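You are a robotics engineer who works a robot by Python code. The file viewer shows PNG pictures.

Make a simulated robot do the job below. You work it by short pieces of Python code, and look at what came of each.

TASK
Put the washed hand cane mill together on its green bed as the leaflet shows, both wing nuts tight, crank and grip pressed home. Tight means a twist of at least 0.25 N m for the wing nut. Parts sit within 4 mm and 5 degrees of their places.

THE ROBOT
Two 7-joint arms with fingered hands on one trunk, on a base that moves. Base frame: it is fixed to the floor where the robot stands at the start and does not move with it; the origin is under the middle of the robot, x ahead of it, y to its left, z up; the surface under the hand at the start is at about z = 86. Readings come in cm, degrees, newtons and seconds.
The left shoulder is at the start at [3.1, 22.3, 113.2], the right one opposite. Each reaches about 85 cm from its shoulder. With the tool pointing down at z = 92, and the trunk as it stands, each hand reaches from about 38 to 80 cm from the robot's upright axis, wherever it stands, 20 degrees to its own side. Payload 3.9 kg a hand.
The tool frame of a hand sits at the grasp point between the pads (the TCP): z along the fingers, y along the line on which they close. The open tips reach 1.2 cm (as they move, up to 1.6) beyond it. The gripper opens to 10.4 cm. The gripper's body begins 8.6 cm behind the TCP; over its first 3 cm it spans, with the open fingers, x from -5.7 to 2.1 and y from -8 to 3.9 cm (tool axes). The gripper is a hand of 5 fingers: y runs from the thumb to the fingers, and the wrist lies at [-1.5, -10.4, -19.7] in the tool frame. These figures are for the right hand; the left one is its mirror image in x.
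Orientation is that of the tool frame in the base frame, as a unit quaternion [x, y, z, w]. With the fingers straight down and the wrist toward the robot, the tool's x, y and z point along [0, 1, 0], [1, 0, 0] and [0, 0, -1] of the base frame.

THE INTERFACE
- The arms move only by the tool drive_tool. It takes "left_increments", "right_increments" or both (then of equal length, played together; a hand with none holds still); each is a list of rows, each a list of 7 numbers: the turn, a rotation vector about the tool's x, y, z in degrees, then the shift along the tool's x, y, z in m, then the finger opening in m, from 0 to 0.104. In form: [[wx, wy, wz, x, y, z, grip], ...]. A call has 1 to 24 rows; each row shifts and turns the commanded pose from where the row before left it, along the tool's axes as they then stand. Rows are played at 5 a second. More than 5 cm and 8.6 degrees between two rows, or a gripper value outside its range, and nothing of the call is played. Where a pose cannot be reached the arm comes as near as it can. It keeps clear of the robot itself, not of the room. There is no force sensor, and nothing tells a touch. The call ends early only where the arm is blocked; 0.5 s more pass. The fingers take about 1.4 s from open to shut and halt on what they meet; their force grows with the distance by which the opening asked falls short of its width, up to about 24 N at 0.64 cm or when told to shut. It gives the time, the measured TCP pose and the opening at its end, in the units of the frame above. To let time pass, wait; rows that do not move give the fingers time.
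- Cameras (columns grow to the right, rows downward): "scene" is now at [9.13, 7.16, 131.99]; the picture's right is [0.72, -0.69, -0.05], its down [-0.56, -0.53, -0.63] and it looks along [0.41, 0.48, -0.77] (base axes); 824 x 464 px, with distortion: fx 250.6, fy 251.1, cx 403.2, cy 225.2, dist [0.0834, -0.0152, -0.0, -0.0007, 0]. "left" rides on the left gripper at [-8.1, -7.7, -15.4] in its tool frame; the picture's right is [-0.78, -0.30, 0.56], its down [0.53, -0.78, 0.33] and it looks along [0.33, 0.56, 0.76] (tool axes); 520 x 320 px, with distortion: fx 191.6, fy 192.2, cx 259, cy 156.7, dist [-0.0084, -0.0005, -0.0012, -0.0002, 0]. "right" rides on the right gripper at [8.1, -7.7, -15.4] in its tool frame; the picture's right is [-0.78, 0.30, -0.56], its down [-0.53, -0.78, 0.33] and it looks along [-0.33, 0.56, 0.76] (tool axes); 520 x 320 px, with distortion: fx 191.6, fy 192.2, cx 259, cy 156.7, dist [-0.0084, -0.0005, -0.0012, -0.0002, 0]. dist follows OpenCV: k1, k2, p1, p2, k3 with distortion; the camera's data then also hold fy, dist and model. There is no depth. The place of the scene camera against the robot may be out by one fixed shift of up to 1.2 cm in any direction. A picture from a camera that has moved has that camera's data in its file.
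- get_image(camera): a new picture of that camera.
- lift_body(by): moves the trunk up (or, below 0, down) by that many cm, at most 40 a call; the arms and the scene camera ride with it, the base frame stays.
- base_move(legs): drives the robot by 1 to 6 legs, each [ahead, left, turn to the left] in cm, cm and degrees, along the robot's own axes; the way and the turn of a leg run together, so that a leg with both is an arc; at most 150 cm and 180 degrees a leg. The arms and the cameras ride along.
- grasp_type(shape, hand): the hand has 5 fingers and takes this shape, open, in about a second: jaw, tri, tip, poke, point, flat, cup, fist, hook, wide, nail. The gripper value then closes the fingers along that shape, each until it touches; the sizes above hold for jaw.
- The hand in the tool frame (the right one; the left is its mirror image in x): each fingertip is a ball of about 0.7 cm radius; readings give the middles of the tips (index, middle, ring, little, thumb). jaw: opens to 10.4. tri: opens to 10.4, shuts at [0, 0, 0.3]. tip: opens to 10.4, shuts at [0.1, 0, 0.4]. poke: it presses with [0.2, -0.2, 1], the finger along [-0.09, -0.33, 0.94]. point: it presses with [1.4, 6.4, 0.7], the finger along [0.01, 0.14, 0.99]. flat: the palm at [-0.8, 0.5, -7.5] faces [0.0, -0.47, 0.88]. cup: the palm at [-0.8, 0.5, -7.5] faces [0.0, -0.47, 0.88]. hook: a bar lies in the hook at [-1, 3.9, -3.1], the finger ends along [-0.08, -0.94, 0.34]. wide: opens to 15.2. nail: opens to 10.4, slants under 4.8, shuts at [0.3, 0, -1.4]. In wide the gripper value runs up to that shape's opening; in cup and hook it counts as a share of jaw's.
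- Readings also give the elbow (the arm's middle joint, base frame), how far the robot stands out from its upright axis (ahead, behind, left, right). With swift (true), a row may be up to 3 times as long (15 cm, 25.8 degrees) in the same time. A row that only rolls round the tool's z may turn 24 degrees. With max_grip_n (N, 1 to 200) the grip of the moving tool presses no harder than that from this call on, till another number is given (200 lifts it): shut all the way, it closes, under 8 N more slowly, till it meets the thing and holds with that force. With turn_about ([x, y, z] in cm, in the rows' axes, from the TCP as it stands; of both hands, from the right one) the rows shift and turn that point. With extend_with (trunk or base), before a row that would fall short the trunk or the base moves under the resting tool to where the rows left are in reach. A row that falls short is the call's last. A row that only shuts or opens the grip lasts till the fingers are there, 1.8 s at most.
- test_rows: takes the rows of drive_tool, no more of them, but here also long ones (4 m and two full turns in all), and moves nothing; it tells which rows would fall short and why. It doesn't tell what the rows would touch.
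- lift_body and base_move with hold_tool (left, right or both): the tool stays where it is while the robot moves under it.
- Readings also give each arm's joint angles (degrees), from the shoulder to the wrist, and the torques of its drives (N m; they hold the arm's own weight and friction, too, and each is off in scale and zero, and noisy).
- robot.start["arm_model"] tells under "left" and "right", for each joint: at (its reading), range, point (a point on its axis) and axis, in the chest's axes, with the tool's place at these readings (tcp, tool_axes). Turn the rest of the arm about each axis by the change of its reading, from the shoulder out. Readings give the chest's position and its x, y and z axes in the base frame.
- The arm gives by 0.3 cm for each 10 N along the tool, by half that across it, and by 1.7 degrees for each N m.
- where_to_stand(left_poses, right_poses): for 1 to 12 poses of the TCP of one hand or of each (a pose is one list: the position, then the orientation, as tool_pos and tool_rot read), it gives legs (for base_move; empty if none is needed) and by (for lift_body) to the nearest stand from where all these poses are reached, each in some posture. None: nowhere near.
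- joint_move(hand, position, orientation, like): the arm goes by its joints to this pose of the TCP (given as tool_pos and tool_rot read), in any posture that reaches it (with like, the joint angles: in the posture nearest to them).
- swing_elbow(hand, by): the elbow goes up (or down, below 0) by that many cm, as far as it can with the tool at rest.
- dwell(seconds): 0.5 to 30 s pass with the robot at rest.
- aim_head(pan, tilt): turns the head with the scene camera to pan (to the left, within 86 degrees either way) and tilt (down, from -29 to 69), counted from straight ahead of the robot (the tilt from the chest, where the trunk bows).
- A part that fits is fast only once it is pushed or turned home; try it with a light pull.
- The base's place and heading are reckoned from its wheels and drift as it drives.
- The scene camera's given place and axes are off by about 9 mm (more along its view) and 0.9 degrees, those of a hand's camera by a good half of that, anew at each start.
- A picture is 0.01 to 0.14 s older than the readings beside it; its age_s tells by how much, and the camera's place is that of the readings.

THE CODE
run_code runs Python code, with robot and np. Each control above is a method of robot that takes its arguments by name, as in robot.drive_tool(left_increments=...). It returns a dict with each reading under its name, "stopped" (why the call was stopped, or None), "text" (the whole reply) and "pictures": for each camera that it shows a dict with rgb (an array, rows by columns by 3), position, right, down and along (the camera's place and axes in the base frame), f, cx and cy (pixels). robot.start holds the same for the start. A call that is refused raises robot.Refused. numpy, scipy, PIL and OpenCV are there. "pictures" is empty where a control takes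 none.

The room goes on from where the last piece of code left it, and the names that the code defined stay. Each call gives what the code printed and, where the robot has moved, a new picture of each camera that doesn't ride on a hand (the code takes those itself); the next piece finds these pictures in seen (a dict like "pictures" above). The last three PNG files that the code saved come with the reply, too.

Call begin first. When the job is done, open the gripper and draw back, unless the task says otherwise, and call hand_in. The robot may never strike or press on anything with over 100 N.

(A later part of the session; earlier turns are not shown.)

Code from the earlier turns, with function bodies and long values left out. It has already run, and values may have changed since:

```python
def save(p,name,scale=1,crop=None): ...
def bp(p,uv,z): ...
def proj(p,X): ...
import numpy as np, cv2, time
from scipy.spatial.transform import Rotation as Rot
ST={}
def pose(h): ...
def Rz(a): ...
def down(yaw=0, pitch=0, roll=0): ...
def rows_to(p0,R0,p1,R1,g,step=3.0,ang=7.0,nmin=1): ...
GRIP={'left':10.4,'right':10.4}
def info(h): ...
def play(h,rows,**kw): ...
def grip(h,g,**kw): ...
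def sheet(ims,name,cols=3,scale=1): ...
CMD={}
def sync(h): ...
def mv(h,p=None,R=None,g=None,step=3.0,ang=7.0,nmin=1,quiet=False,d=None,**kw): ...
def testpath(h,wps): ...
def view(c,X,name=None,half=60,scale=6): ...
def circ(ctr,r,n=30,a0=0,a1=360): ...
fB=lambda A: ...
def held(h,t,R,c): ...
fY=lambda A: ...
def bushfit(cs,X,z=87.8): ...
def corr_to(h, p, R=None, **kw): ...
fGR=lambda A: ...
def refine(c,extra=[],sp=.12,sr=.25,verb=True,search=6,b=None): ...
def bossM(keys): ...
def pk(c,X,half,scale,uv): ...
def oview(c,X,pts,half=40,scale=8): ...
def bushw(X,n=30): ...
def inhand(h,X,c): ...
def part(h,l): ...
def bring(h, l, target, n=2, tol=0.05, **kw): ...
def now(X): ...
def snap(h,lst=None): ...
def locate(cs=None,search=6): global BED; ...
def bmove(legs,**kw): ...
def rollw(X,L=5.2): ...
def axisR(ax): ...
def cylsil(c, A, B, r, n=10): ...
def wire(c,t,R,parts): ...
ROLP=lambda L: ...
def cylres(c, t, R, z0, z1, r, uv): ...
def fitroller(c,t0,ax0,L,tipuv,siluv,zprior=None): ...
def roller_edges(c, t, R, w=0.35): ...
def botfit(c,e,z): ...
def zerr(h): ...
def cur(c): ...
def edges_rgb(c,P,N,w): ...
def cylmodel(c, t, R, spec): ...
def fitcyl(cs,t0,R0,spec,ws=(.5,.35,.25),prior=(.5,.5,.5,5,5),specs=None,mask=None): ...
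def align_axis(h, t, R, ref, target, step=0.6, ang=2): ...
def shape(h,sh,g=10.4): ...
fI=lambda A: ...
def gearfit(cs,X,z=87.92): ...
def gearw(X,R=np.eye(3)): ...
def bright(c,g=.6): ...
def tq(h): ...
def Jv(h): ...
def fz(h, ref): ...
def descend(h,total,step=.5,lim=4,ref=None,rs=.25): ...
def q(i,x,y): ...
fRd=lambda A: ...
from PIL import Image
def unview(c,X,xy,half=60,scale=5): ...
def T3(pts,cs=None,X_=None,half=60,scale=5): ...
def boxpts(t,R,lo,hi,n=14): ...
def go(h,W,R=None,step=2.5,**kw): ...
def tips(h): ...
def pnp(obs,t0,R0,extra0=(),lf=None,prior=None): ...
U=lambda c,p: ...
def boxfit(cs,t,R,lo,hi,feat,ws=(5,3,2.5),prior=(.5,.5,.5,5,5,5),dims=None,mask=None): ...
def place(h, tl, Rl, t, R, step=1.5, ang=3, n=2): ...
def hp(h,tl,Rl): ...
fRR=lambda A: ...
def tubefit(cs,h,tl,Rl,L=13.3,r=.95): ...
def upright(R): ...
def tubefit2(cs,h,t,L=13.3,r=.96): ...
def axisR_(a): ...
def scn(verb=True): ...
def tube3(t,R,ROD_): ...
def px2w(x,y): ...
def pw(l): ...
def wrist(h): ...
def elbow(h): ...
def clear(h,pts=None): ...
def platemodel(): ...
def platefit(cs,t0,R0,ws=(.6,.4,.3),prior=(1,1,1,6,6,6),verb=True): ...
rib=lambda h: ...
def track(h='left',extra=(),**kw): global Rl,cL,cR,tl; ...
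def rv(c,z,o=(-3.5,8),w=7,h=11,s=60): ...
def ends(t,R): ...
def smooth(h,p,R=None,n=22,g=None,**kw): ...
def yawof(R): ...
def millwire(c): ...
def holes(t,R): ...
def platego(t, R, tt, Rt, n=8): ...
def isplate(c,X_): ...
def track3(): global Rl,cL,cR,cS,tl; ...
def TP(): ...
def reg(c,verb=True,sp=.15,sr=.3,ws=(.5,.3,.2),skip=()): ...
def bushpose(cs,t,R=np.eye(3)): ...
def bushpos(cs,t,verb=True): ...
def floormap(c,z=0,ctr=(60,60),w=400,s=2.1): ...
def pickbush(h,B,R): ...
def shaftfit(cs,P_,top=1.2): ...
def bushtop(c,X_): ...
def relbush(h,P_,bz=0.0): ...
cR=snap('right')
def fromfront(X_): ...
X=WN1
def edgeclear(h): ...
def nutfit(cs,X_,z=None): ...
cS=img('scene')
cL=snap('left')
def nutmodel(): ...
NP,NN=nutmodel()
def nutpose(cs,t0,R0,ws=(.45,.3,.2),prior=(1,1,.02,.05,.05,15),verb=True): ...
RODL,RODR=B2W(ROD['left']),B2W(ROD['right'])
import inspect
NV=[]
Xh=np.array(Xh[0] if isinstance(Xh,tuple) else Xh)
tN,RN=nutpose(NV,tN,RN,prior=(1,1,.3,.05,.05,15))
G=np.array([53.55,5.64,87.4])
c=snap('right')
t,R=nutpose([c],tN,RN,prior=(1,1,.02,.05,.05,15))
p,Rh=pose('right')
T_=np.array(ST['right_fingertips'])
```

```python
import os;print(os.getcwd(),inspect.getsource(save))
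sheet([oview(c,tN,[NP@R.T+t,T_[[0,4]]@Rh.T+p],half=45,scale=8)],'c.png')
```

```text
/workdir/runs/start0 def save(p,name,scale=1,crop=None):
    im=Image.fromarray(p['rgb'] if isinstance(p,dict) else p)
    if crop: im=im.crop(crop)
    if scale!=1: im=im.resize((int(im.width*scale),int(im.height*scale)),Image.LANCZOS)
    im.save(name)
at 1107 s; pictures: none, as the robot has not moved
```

View /workdir/runs/start0/c.png

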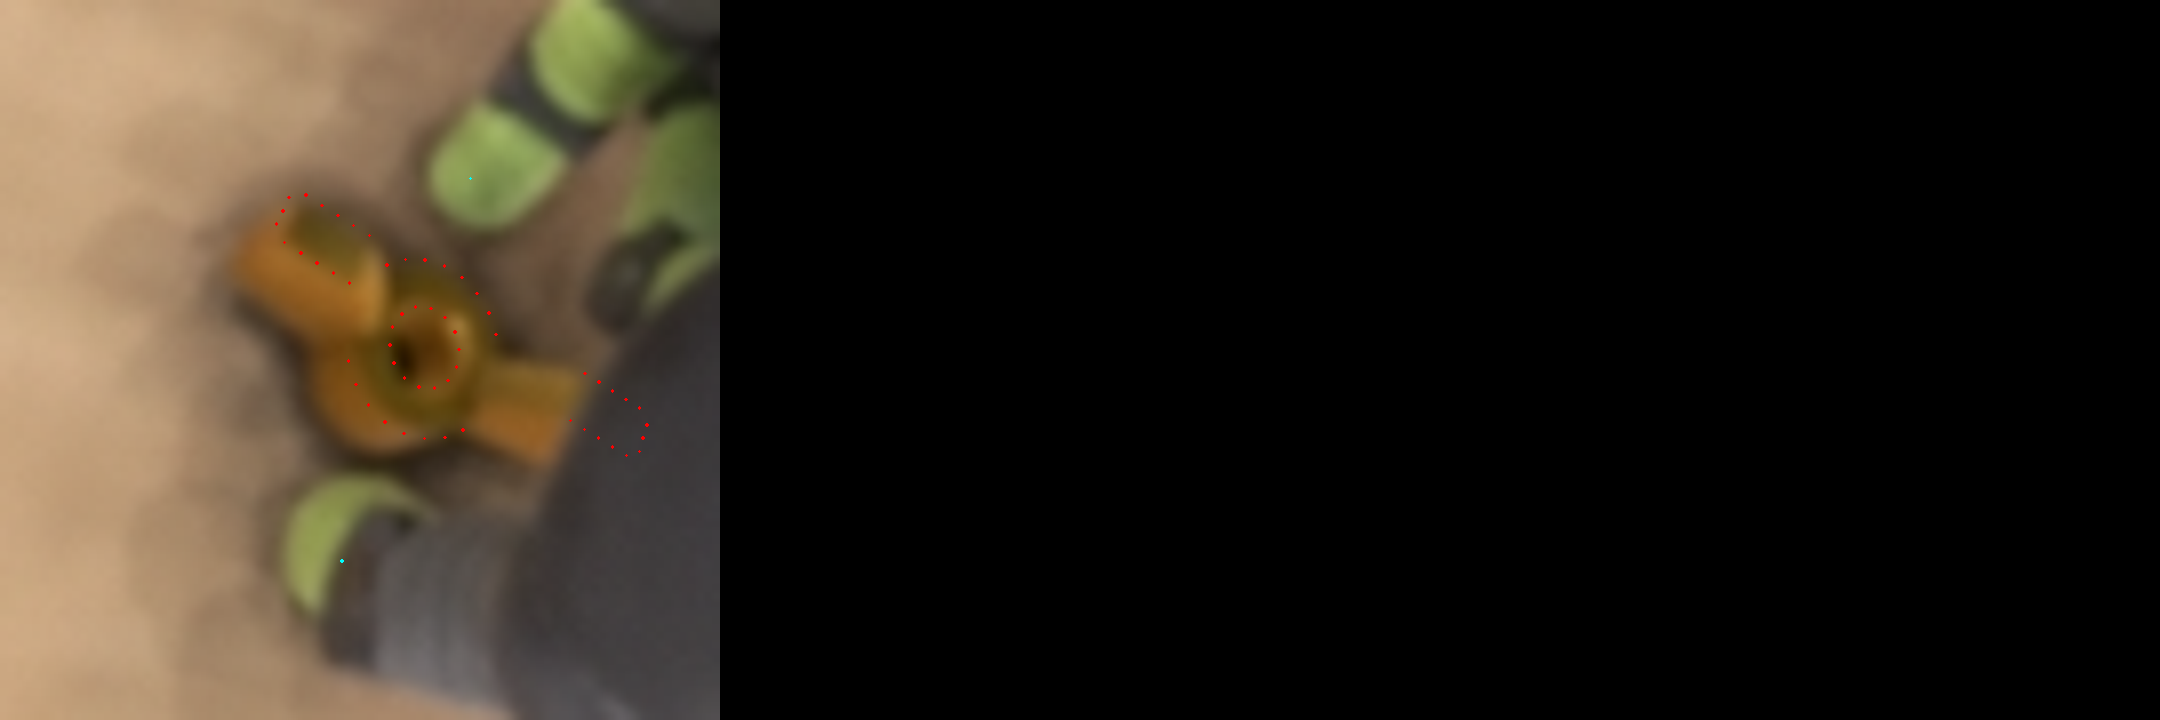

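```python
bring('right',np.array([0.05,-0.05,0]),np.array([53.57,5.63,87.4]))
grip('right',2.9)
grip('right',0,max_grip_n=16)
print(info('right'));tips('right')
c1=snap('right')
mv('right',d=[0,0,2.5],step=.8)
c2=snap('right');tips('right')
ims=[]
for c in (c1,c2):
    t0=c['tp']+c['tR']@np.array([0,-0.05,1.3])
    t,R=nutpose([c],t0,RN,prior=(1,1,.3,5,5,15))
    print(held('right',t,R,c)[0].round(2))
    ims.append(oview(c,t+[0,0,1],[NP@R.T+t],half=45,scale=8))
sheet(ims,'a.png',cols=2)
```

```text
at [53.58  5.7  87.42] off [0.01 0.07 0.02]
right p=[53.55  5.73 87.4 ] yaw,pitch,roll=[163.6   0.2   0.2] g=2.1 q=[72.8, 25.3, -95.2, 45.3, 109.5, -100.3, -144.0] elbow=[ 37.  -4. 118.]
[[0.02, 1.56, 0.31], [-0.88, -0.28, -4.9], [-2.47, -0.67, -5.71], [-3.64, -0.81, -6.43], [0.02, -1.56, 0.16]]
right p=[53.62  5.71 89.88] yaw,pitch,roll=[163.6   0.2   0.2] g=1.89 q=[76.4, 27.4, -97.2, 49.8, 112.4, -101.2, -141.5] elbow=[ 37.  -6. 119.] err [-0.17  0.11 -0.13] [-0.1  0.2  0.1]
[[0.02, 1.56, 0.31], [-0.87, -0.12, -5.82], [-2.52, -0.55, -6.51], [-3.68, -0.52, -7.0], [0.02, -1.56, 0.16]]
nut [53.61  5.52 86.08] wings 74.9 axis [0.03 0.1  0.99] [39] 0.83
[ 0.18 -0.12  1.32]
nut [53.73  5.42 88.43] wings 86.4 axis [-0.16  0.12  0.98] [37] 0.71
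[ 0.25 -0.19  1.45]
at 1112 s; pictures: scene, a.png
```

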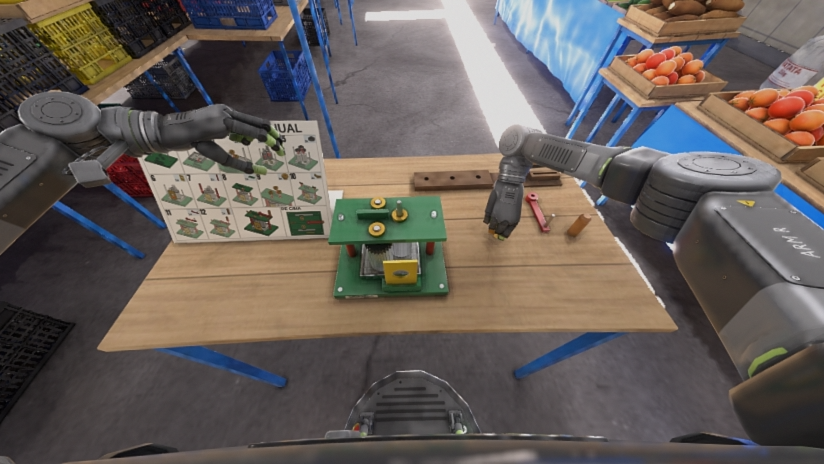

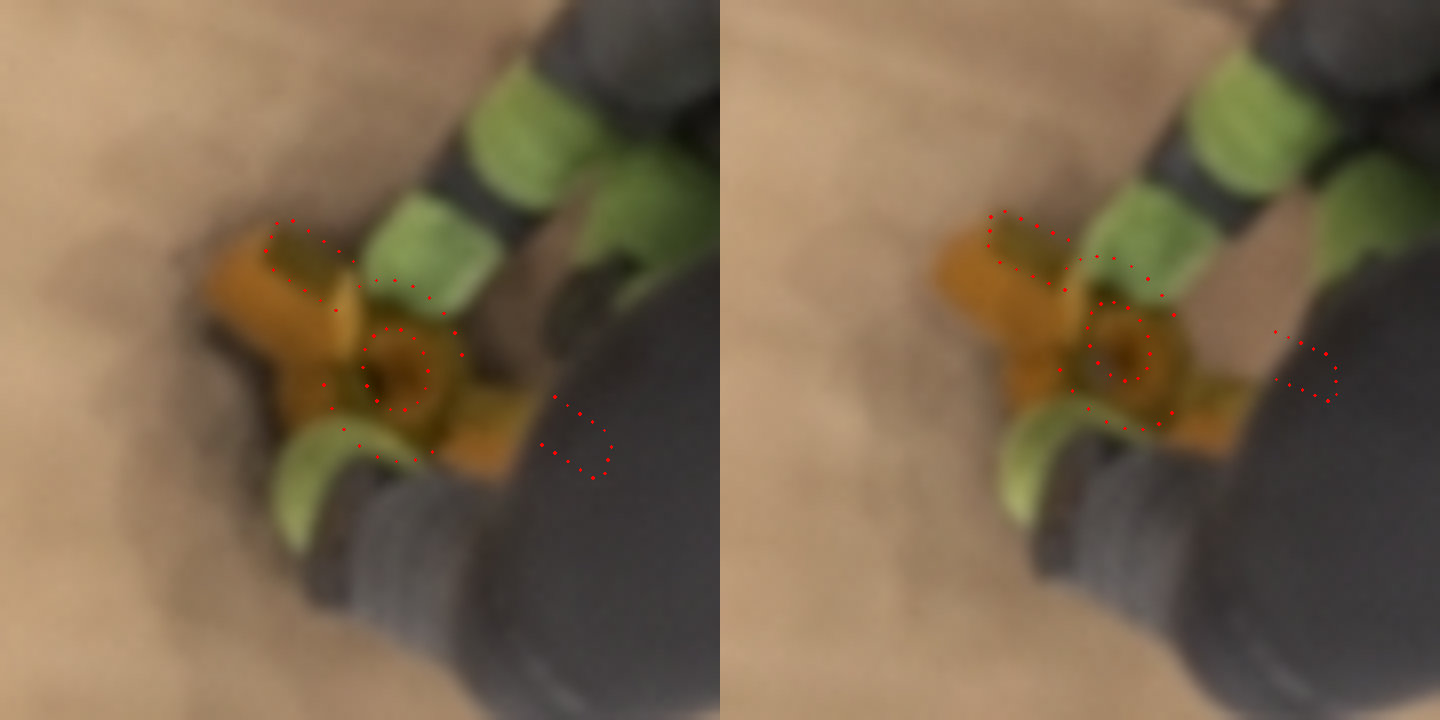

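```python
go('right',[(np.array([53.6,5.7,108.]),down(160,0,0)),(np.array([49.3,24.4,108.]),down(150,0,0))])
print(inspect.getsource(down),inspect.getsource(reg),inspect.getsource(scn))
print(testpath('left',[(np.array([50,44,110.]),down(-75,60,0))]))
cR=snap('right');cL=snap('left');cS=scn(True)
X=part('right',np.array([0,0,.3]))
sheet([view(cR,X,half=45,scale=6),view(cL,X,half=30,scale=9),view(cS,X,half=30,scale=9)],'a.png')
sheet([cR,cL],'b.png',cols=2,scale=1.6)
```

```text
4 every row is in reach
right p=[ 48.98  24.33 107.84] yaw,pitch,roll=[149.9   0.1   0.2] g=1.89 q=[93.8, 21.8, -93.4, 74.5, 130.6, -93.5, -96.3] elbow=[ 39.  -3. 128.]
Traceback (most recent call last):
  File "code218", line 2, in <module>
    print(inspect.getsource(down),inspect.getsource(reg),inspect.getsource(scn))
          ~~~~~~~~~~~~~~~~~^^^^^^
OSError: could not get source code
at 1117 s; pictures: scene
```

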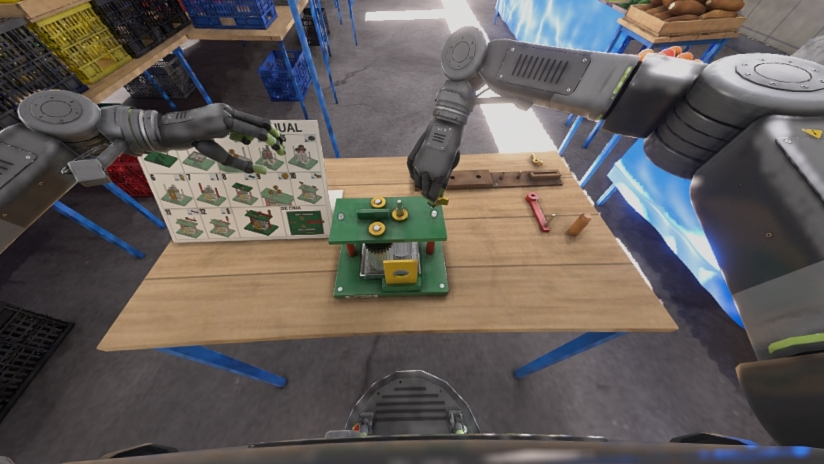

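```python
print(testpath('left',[(np.array([50,44,110.]),down(-75,60,0))]))
cR=snap('right');cL=snap('left');cS=scn(True)
X=part('right',np.array([0,0,.3]))
sheet([view(cR,X,half=45,scale=6),view(cL,X,half=30,scale=9),view(cS,X,half=30,scale=9)],'a.png')
sheet([cR,cL],'b.png',cols=2,scale=1.6)
```

```text
1 every row is in reach
True
 refine scene 2 screws [ 0.21  0.74 -0.41  0.79  0.71 -0.69] res [0.1 0.5]
at 1117 s; pictures: scene, a.png, b.png
```

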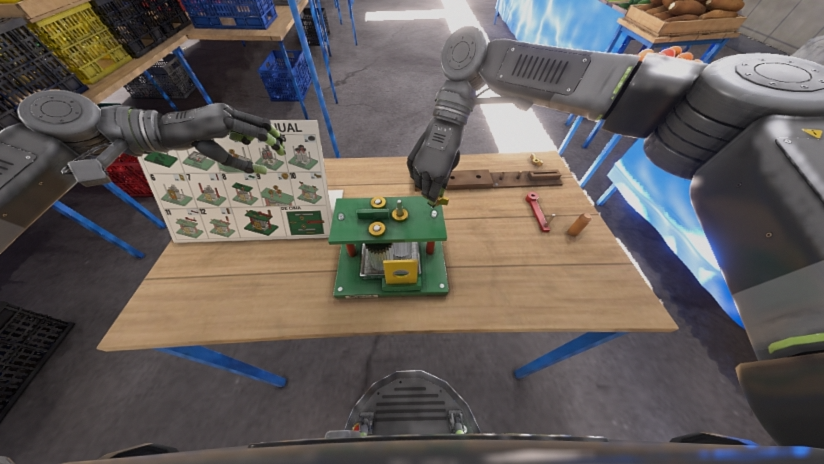

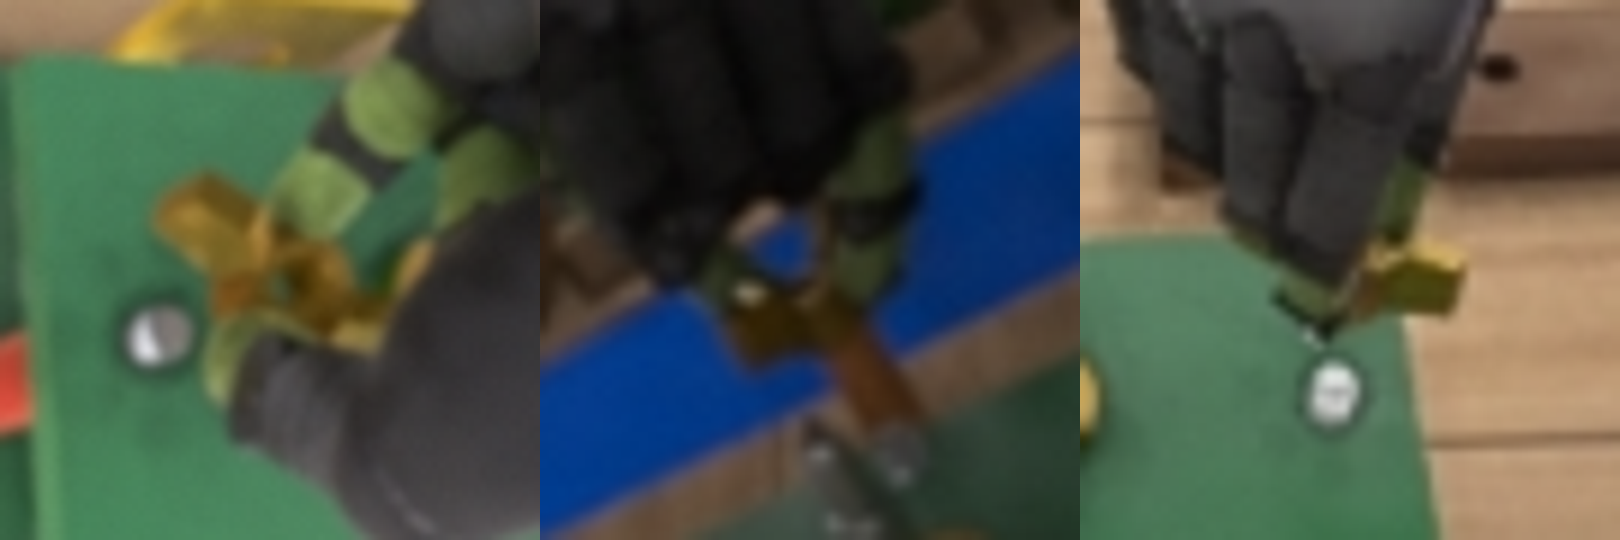

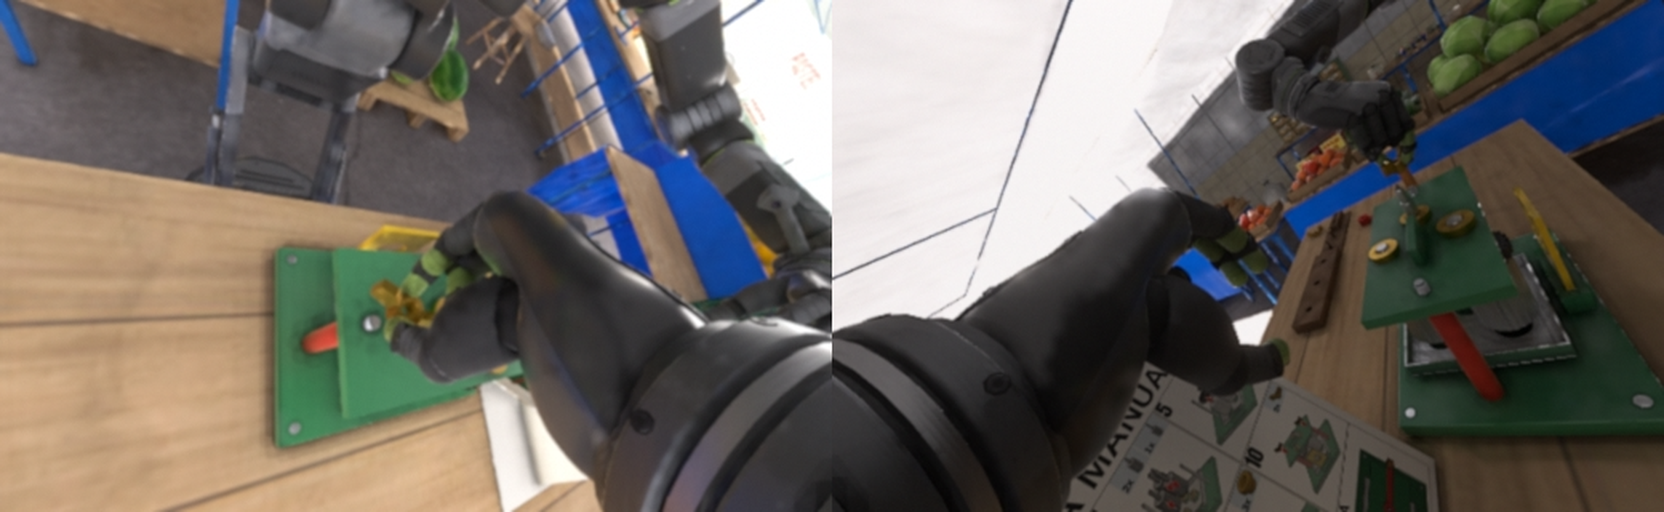

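```python
def hcrop(c,l=(0,0,.2),half=32,scale=9,gam=.7):
    a=view(c,c['tp']+c['tR']@np.array(l),half=half,scale=scale);return (255*(a/255.)**gam).astype('uint8')
cR2=snap('right')
sheet([hcrop(c1),hcrop(c2),hcrop(cR2)],'a.png')
print(proj(c1,c1['tp']+c1['tR']@np.array([0,0,.2])),proj(cR2,cR2['tp']+cR2['tR']@np.array([0,0,.2])))
tips('right')
```

```text
[252.59 191.58] [252.19 191.39]
[[0.02, 1.56, 0.31], [-0.87, -0.12, -5.82], [-2.52, -0.55, -6.51], [-3.68, -0.52, -7.0], [0.03, -1.46, 0.24]]
at 1117 s; pictures: a.png
```

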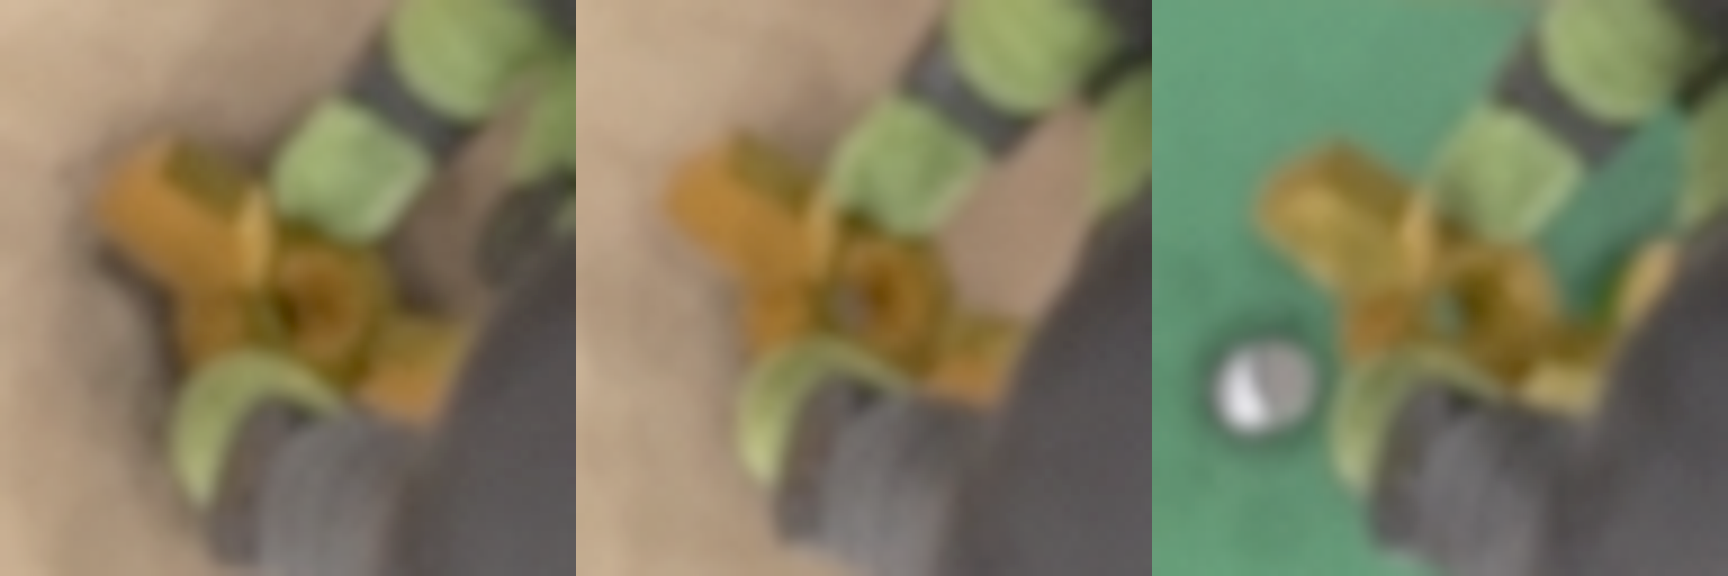

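```python
WL=[(np.array([50,50,116.]),down(-85,55,0)),(np.array([48,42,113.]),down(-95,65,0))]
go('left',WL)
cL=snap('left');print(cL['position'],wrist('left'),elbow('left'))
X=part('right',np.array([0,0,.3]))
sheet([view(cL,X+[0,0,-2],half=35,scale=10),np.array(Image.fromarray(cL['rgb']).resize((1040,640)))],'a.png',cols=2) if False else None
save(view(cL,X+[0,0,-2],half=35,scale=10),'a.png');save(cL,'b.png',2)
```

```text
2 every row is in reach
left p=[ 48.11  41.85 112.97] yaw,pitch,roll=[-94.8  65.2  -0. ] g=4.2 q=[32.1, 38.5, -24.2, 89.5, 144.8, -73.4, -77.5] elbow=[ 23.  72. 105.]
[ 41.82  59.58 112.64] [ 51.45  63.89 111.81] [ 22.84  72.07 105.25]
at 1120 s; pictures: scene, a.png, b.png
```

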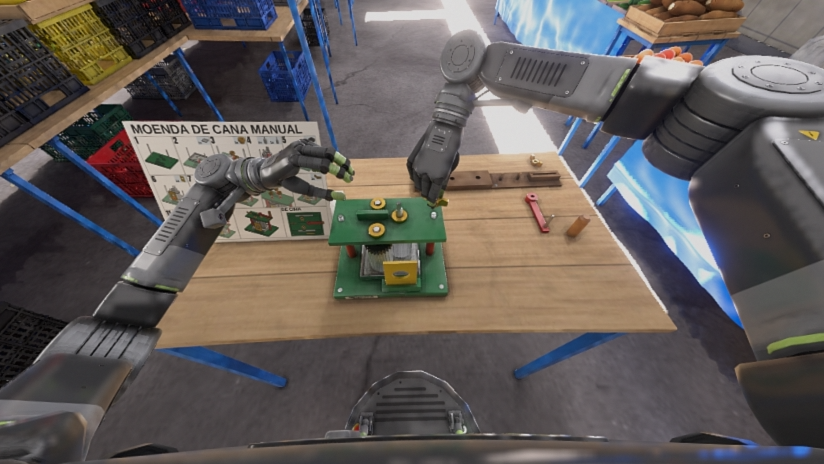

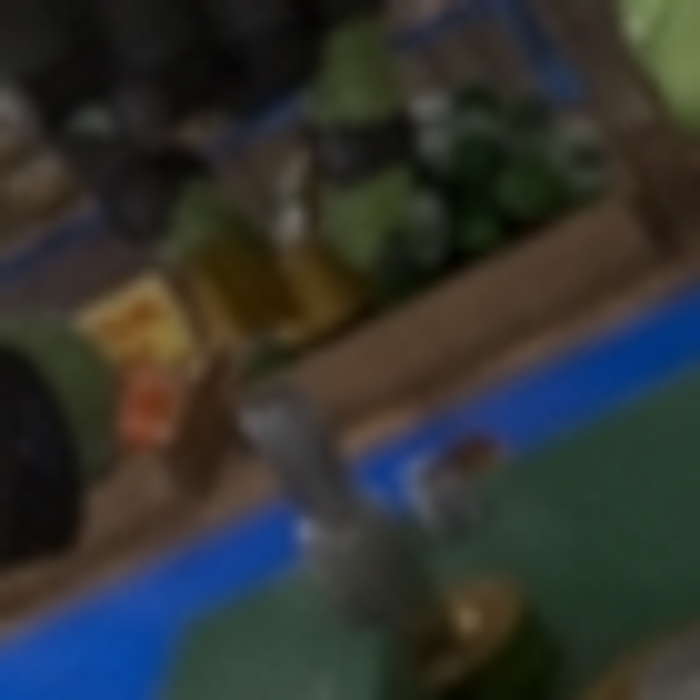

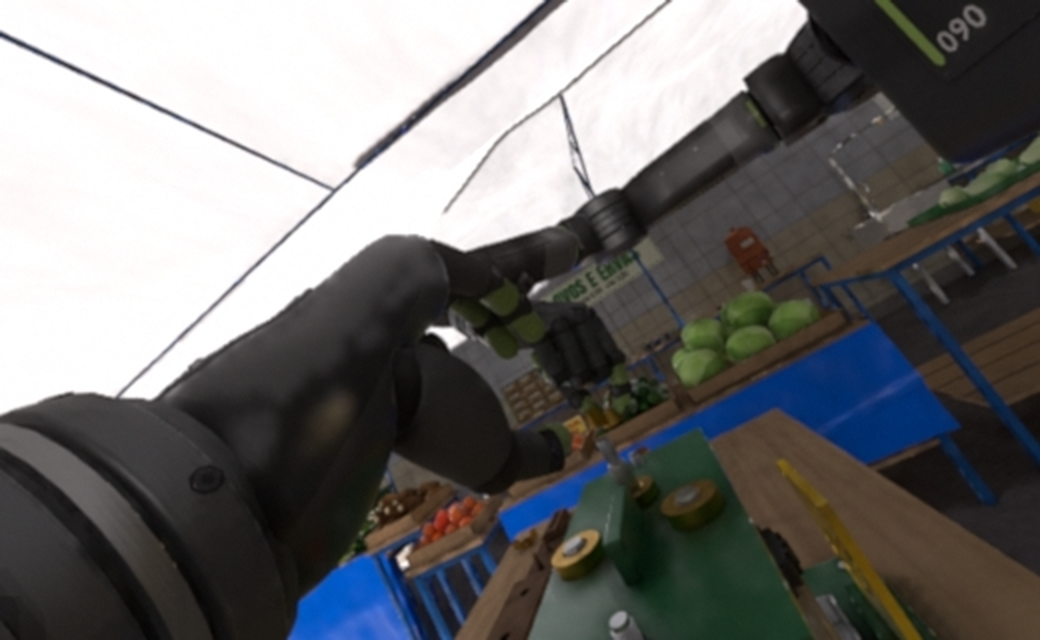

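```python
go('left',[(np.array([48,44,112.]),down(-90,40,0))])
def toolpt(c,uv,z):
    o=c['tR'].T@(c['position']-c['tp']);P=bp(c,uv,c['tp'][2]-z);return c['tR'].T@(P-c['tp'])
print(toolpt(c1,(254.7,191.8),-.15),toolpt(cR2,(256.5,191.6),-.15))
mv('right',[49.45,24.45,105.6],step=1)
cR=snap('right');cL=snap('left')
cRr=reg(cR);cLr=reg(cL)
t0=cR['tp']+cR['tR']@np.array([0,0.05,1.35])
t,R=nutpose([cR],t0,cR['tR']@c1['tR'].T@RN,prior=(1,1,.1,2,2,15))
print(held('right',t,R,cR)[0].round(2))
sheet([oview(cRr,RODR+[0,0,1.5],[circ(RODR,.45) if False else RODR+.45*np.c_[np.cos(np.arange(12)*.52),np.sin(np.arange(12)*.52),np.zeros(12)],NP@R.T+t],half=35,scale=10),(255*(view(cLr,RODR+[0,0,1.5],half=35,scale=10)/255.)**.6).astype('uint8')],'a.png',cols=2)
```

```text
2 every row is in reach
left p=[ 48.12  43.77 112.04] yaw,pitch,roll=[-89.8  40.   -0.4] g=4.2 q=[42.0, 49.8, -32.2, 98.7, 129.2, -68.5, -62.6] elbow=[ 23.  77. 112.]
[-0.06 -0.07 -0.15] [-0.28  0.05 -0.15]
right p=[ 49.23  24.41 105.45] yaw,pitch,roll=[149.9   0.1   0.2] g=1.89 q=[90.9, 21.5, -93.9, 73.9, 128.4, -91.9, -97.8] elbow=[ 39.  -3. 127.] err [-0.22 -0.04 -0.15] [-0.2  0.2 -0.1]
 reg right 42 [10 17  0 15] [-0.27  0.63 -0.8  -0.02  0.02 -0.07] 0.39
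 reg left 57 [29 12 16  0] [ 0.06  0.18 -0.17  0.01 -0.04  0.  ] 0.21
nut [ 49.12  24.45 104.11] wings 61.5 axis [-0.  0.  1.] [31] 0.65
[0.02 0.11 1.34]
at 1123 s; pictures: scene, a.png
```

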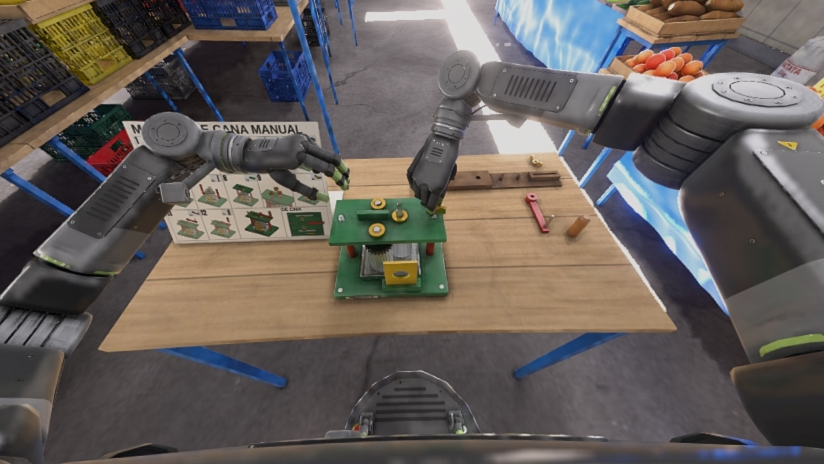

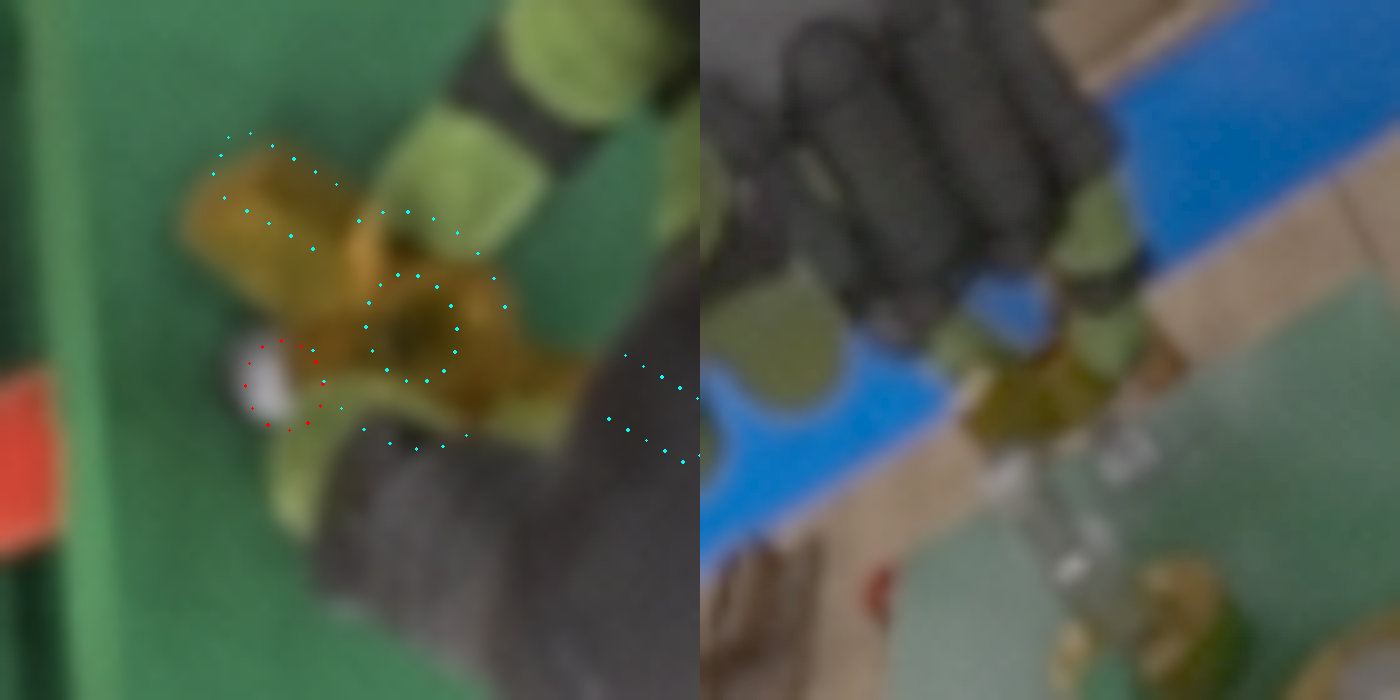

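```python
def ring(X,r,n=14): a=np.arange(n)*2*np.pi/n;return np.array(X)+r*np.c_[np.cos(a),np.sin(a),0*a]
ims=[oview(c,RODR+[0,0,1],[ring(RODR,.42),ring(np.r_[RODR[:2],102.05],.5)],half=28,scale=10) for c in (cR2,cR,cLr)]
sheet(ims,'a.png')
```

```text
at 1123 s; pictures: a.png
```

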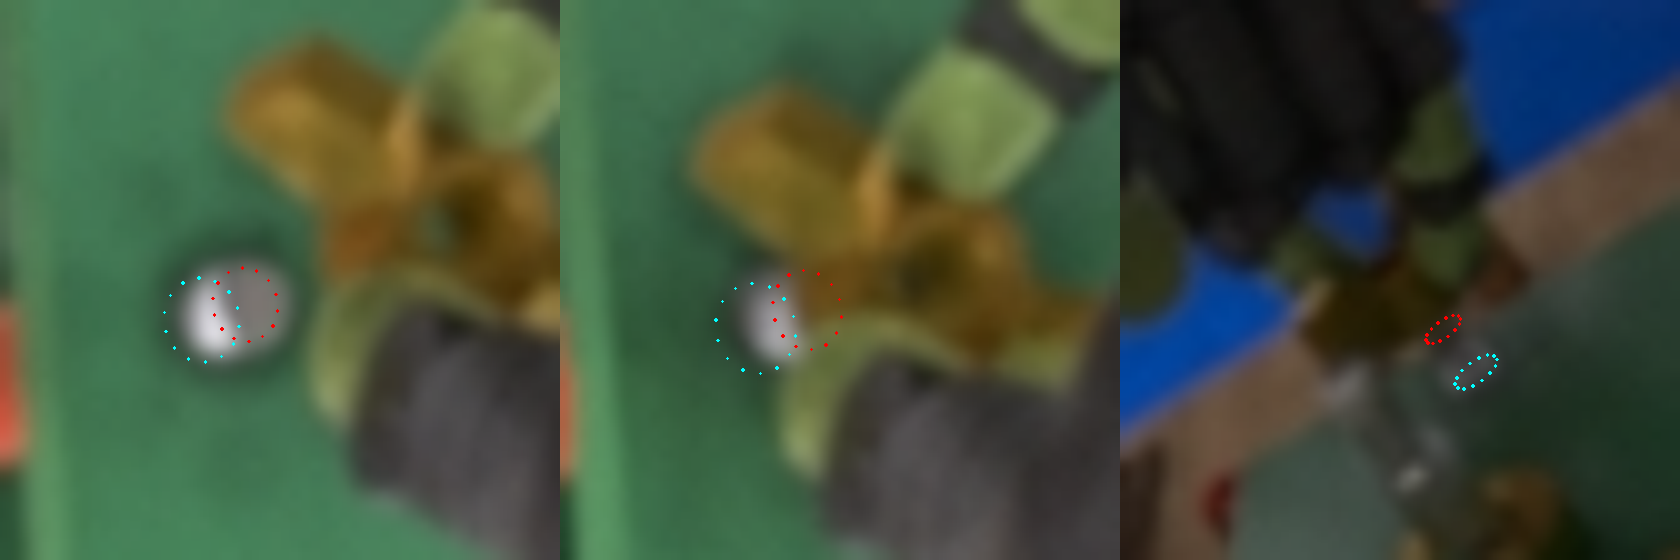

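```python
uvr=unview(cR2,RODR+[0,0,1],(255,299),28,10);print('rod',bp(cR2,uvr,103.22))
uvs=unview(cR2,RODR+[0,0,1],(437,222),28,10);print(uvs)
for z in (.4,.6,.8): print(toolpt(cR2,uvs,z))
uvt=unview(cR2,RODR+[0,0,1],(480,210),28,10);print(uvt)
for z in (-.35,-.15,.05): print(toolpt(cR2,uvt,z))
# reference: nut on table seen in NV[2]
print([ (c['tR'].T@(np.array([53.57,5.63,86.85])-c['tp'])).round(2) for c in (c1,)], proj(c1,np.array([53.57,5.63,86.85])),proj(c1,np.array([53.57,5.63,87.6])))
```

```text
rod [ 49.18  24.54 103.22]
[252.2 192.7]
[-0.15 -0.02  0.4 ]
[-0.24  0.07  0.6 ]
[-0.34  0.16  0.8 ]
[256.5 191.5]
[-0.18 -0.03 -0.35]
[-0.28  0.06 -0.15]
[-0.38  0.16  0.05]
[array([ 0.09, -0.05,  0.55])] [249.9  192.25] [253.88 190.77]
at 1123 s; pictures: none, as the robot has not moved
```

```python
lN=np.array([-.12,.04,1.3])
bring('right',lN,np.array([49.2,24.48,103.75]),n=3)
mv('right',d=[0,0,-.15],quiet=True);print(part('right',lN))
ref=tq('right')
F=descend('right',1.0,step=.2,lim=3.5,ref=ref,rs=.2)
print(part('right',lN))
cR=snap('right');cL=snap('left')
sheet([hcrop(cR2),hcrop(cR),(255*(view(cL,RODR+[0,0,1],half=24,scale=12)/255.)**.6).astype('uint8')],'a.png')
```

```text
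at [ 49.26  24.43 103.83] off [ 0.06 -0.05  0.08]
[ 49.4   24.57 103.62]
  z=104.73 lag=0.01 F=-0.0 g=1.89
  z=104.57 lag=0.05 F=1.2 g=1.89
  z=104.40 lag=0.08 F=-0.4 g=1.85
  z=104.36 lag=0.24 F=1.8 g=1.86
  z=104.22 lag=0.30 F=4.7 g=1.86
[ 49.21  24.41 102.92]
at 1127 s; pictures: scene, a.png
```

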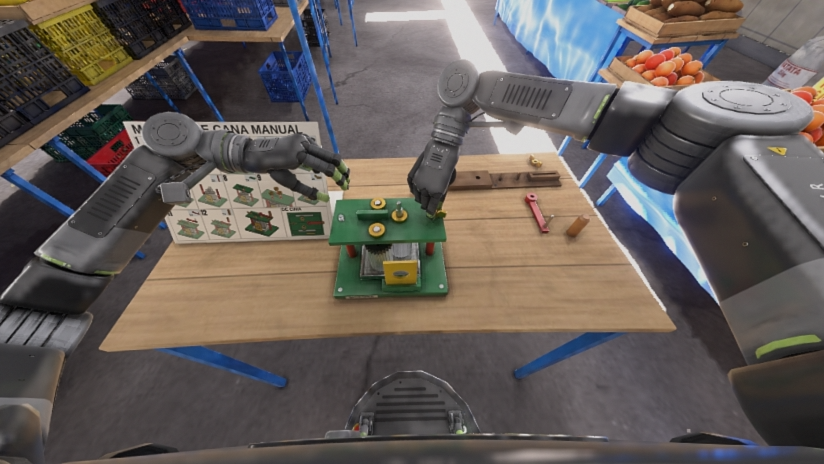

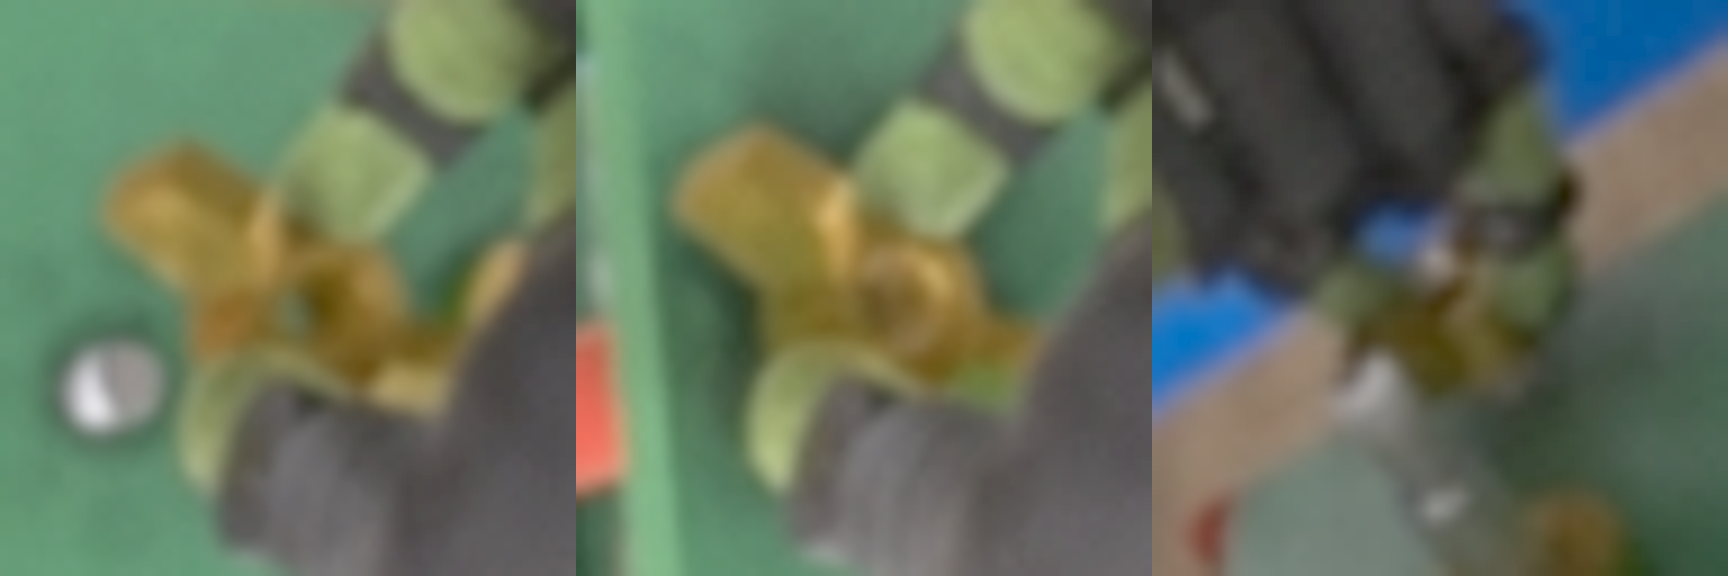

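```python
def turn(h,l,ctr,dyaw,dz=0,gain=.5,ang=8,show=True):
    pc,Rc=CMD[h];n=max(1,int(np.ceil(abs(dyaw)/ang)));rows=[]
    e=np.array(ctr[:2])-part(h,l)[:2];c0=pc+Rc@l;p0,R0=pc,Rc
    for k in range(1,n+1):
        R1=Rz(dyaw*k/n)@Rc;p1=c0+np.r_[gain*e,dz]*k/n-R1@l
        rows+=rows_to(p0,R0,p1,R1,GRIP[h],5,8.5,1);p0,R0=p1,R1
    r=play(h,rows);CMD[h]=(p0,R0)
    p,R=pose(h)
    if r['stopped'] or 'short' in r['text']: print('!!',r['text'][:300]);sync(h)
    if show: print(f"yaw {yawof(R):.1f} lag {Rot.from_matrix(R@R0.T).as_rotvec(degrees=True).round(1)} at {part(h,l).round(2)} err {(p-p0).round(2)} g {ST[h+'_grip_width']} tq {tq(h)[4:]}")
    return r
CT=np.array([49.21,24.44])
S=[]
for k in range(3):
    turn('right',lN,CT,-20);snap('right',S)
sheet([hcrop(c) for c in S],'a.png')
```

```text
yaw -139.7 lag [0.3 0.3 0.3] at [ 49.22  24.39 102.95] err [-0.34 -0.12  0.15] g 1.86 tq [ 0.    0.81 -0.31]
yaw -159.9 lag [0.1 0.3 0.1] at [ 49.05  24.46 103.02] err [-0.51 -0.08  0.22] g 1.85 tq [-0.1   0.79 -0.26]
yaw -179.8 lag [0.2 0.2 0.2] at [ 49.19  24.46 102.94] err [-0.45 -0.07  0.14] g 1.9 tq [-0.85  0.93 -0.27]
at 1131 s; pictures: scene, a.png
```

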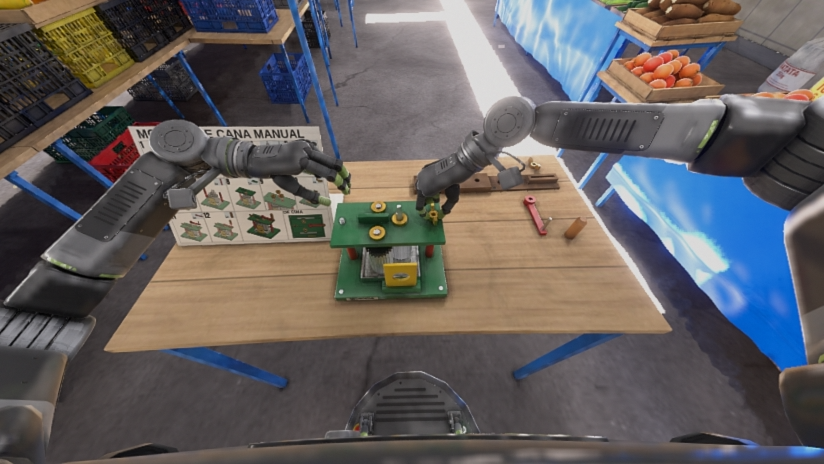

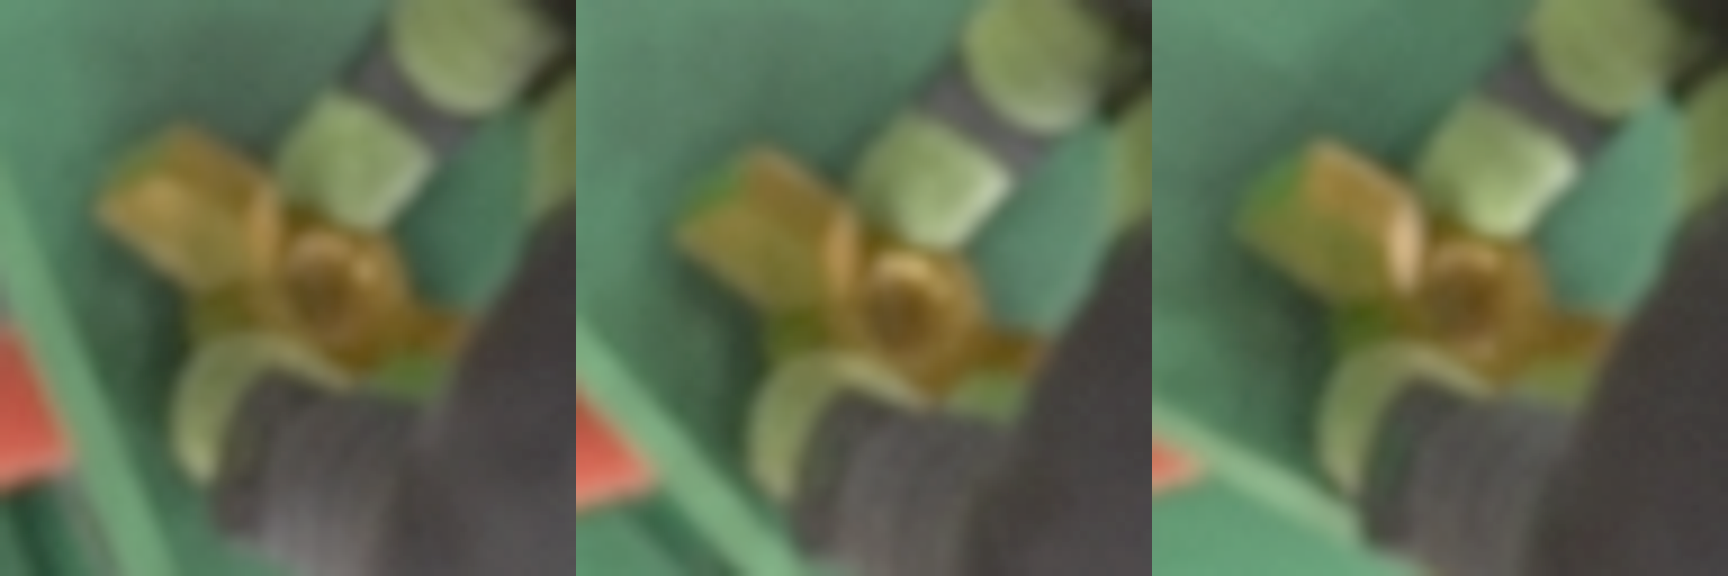

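```python
def hyaw(R): return np.degrees(np.arctan2(R[1,1],R[0,1]))
def turn(h,l,ctr,dyaw,dz=0,gain=.5,ang=8,show=True):
    pc,Rc=CMD[h];n=max(1,int(np.ceil(abs(dyaw)/ang)));rows=[]
    e=np.array(ctr[:2])-part(h,l)[:2];c0=pc+Rc@l;p0,R0=pc,Rc
    for k in range(1,n+1):
        R1=Rz(dyaw*k/n)@Rc;p1=c0+np.r_[gain*e,dz]*k/n-R1@l
        rows+=rows_to(p0,R0,p1,R1,GRIP[h],5,8.5 if ang<8.5 else 24,1);p0,R0=p1,R1
    r=play(h,rows);CMD[h]=(p0,R0)
    p,R=pose(h)
    if r['stopped'] or 'short' in r['text']: print('!!',r['text'][:300]);sync(h)
    if show: print(f"yaw {hyaw(R):.1f} lag {Rot.from_matrix(R@R0.T).as_rotvec(degrees=True).round(1)} at {part(h,l).round(2)} err {(p-p0).round(2)} g {ST[h+'_grip_width']} tq {tq(h)[4:]}")
    return r
S=[]
for k in range(6):
    turn('right',lN,CT,-20,gain=.3);snap('right',S)
sheet([hcrop(c) for c in S],'a.png');print(info('right'))
```

```text
yaw 70.0 lag [0.1 0.1 0. ] at [ 49.09  24.64 102.93] err [-0.56  0.12  0.13] g 1.9 tq [-1.01  0.49 -0.21]
yaw 50.0 lag [ 0.2  0.  -0. ] at [ 49.23  24.54 103.  ] err [-0.46  0.08  0.2 ] g 1.85 tq [-1.27 -0.35 -0.32]
yaw 30.1 lag [0.4 0.1 0.1] at [ 49.32  24.69 102.97] err [-0.36  0.25  0.17] g 1.82 tq [-1.03 -0.62 -0.15]
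yaw 10.2 lag [0.1 0.1 0.2] at [ 49.22  24.47 102.84] err [-0.43  0.11  0.04] g 1.83 tq [-0.68 -0.69 -0.19]
yaw -10.0 lag [0.3 0.  0. ] at [ 49.15  24.64 102.85] err [-0.49  0.28  0.05] g 1.83 tq [-0.17 -0.78 -0.16]
yaw -29.9 lag [-0.   0.1  0.1] at [ 49.38  24.65 102.83] err [-0.28  0.37  0.03] g 1.82 tq [-0.17 -0.87 -0.09]
right p=[ 49.41  24.78 104.13] yaw,pitch,roll=[-29.9  -0.1  -0.1] g=1.82 q=[95.8, 19.5, -102.5, 113.0, 60.2, -98.9, 123.7] elbow=[ 39.  -1. 130.]
at 1137 s; pictures: scene, a.png
```

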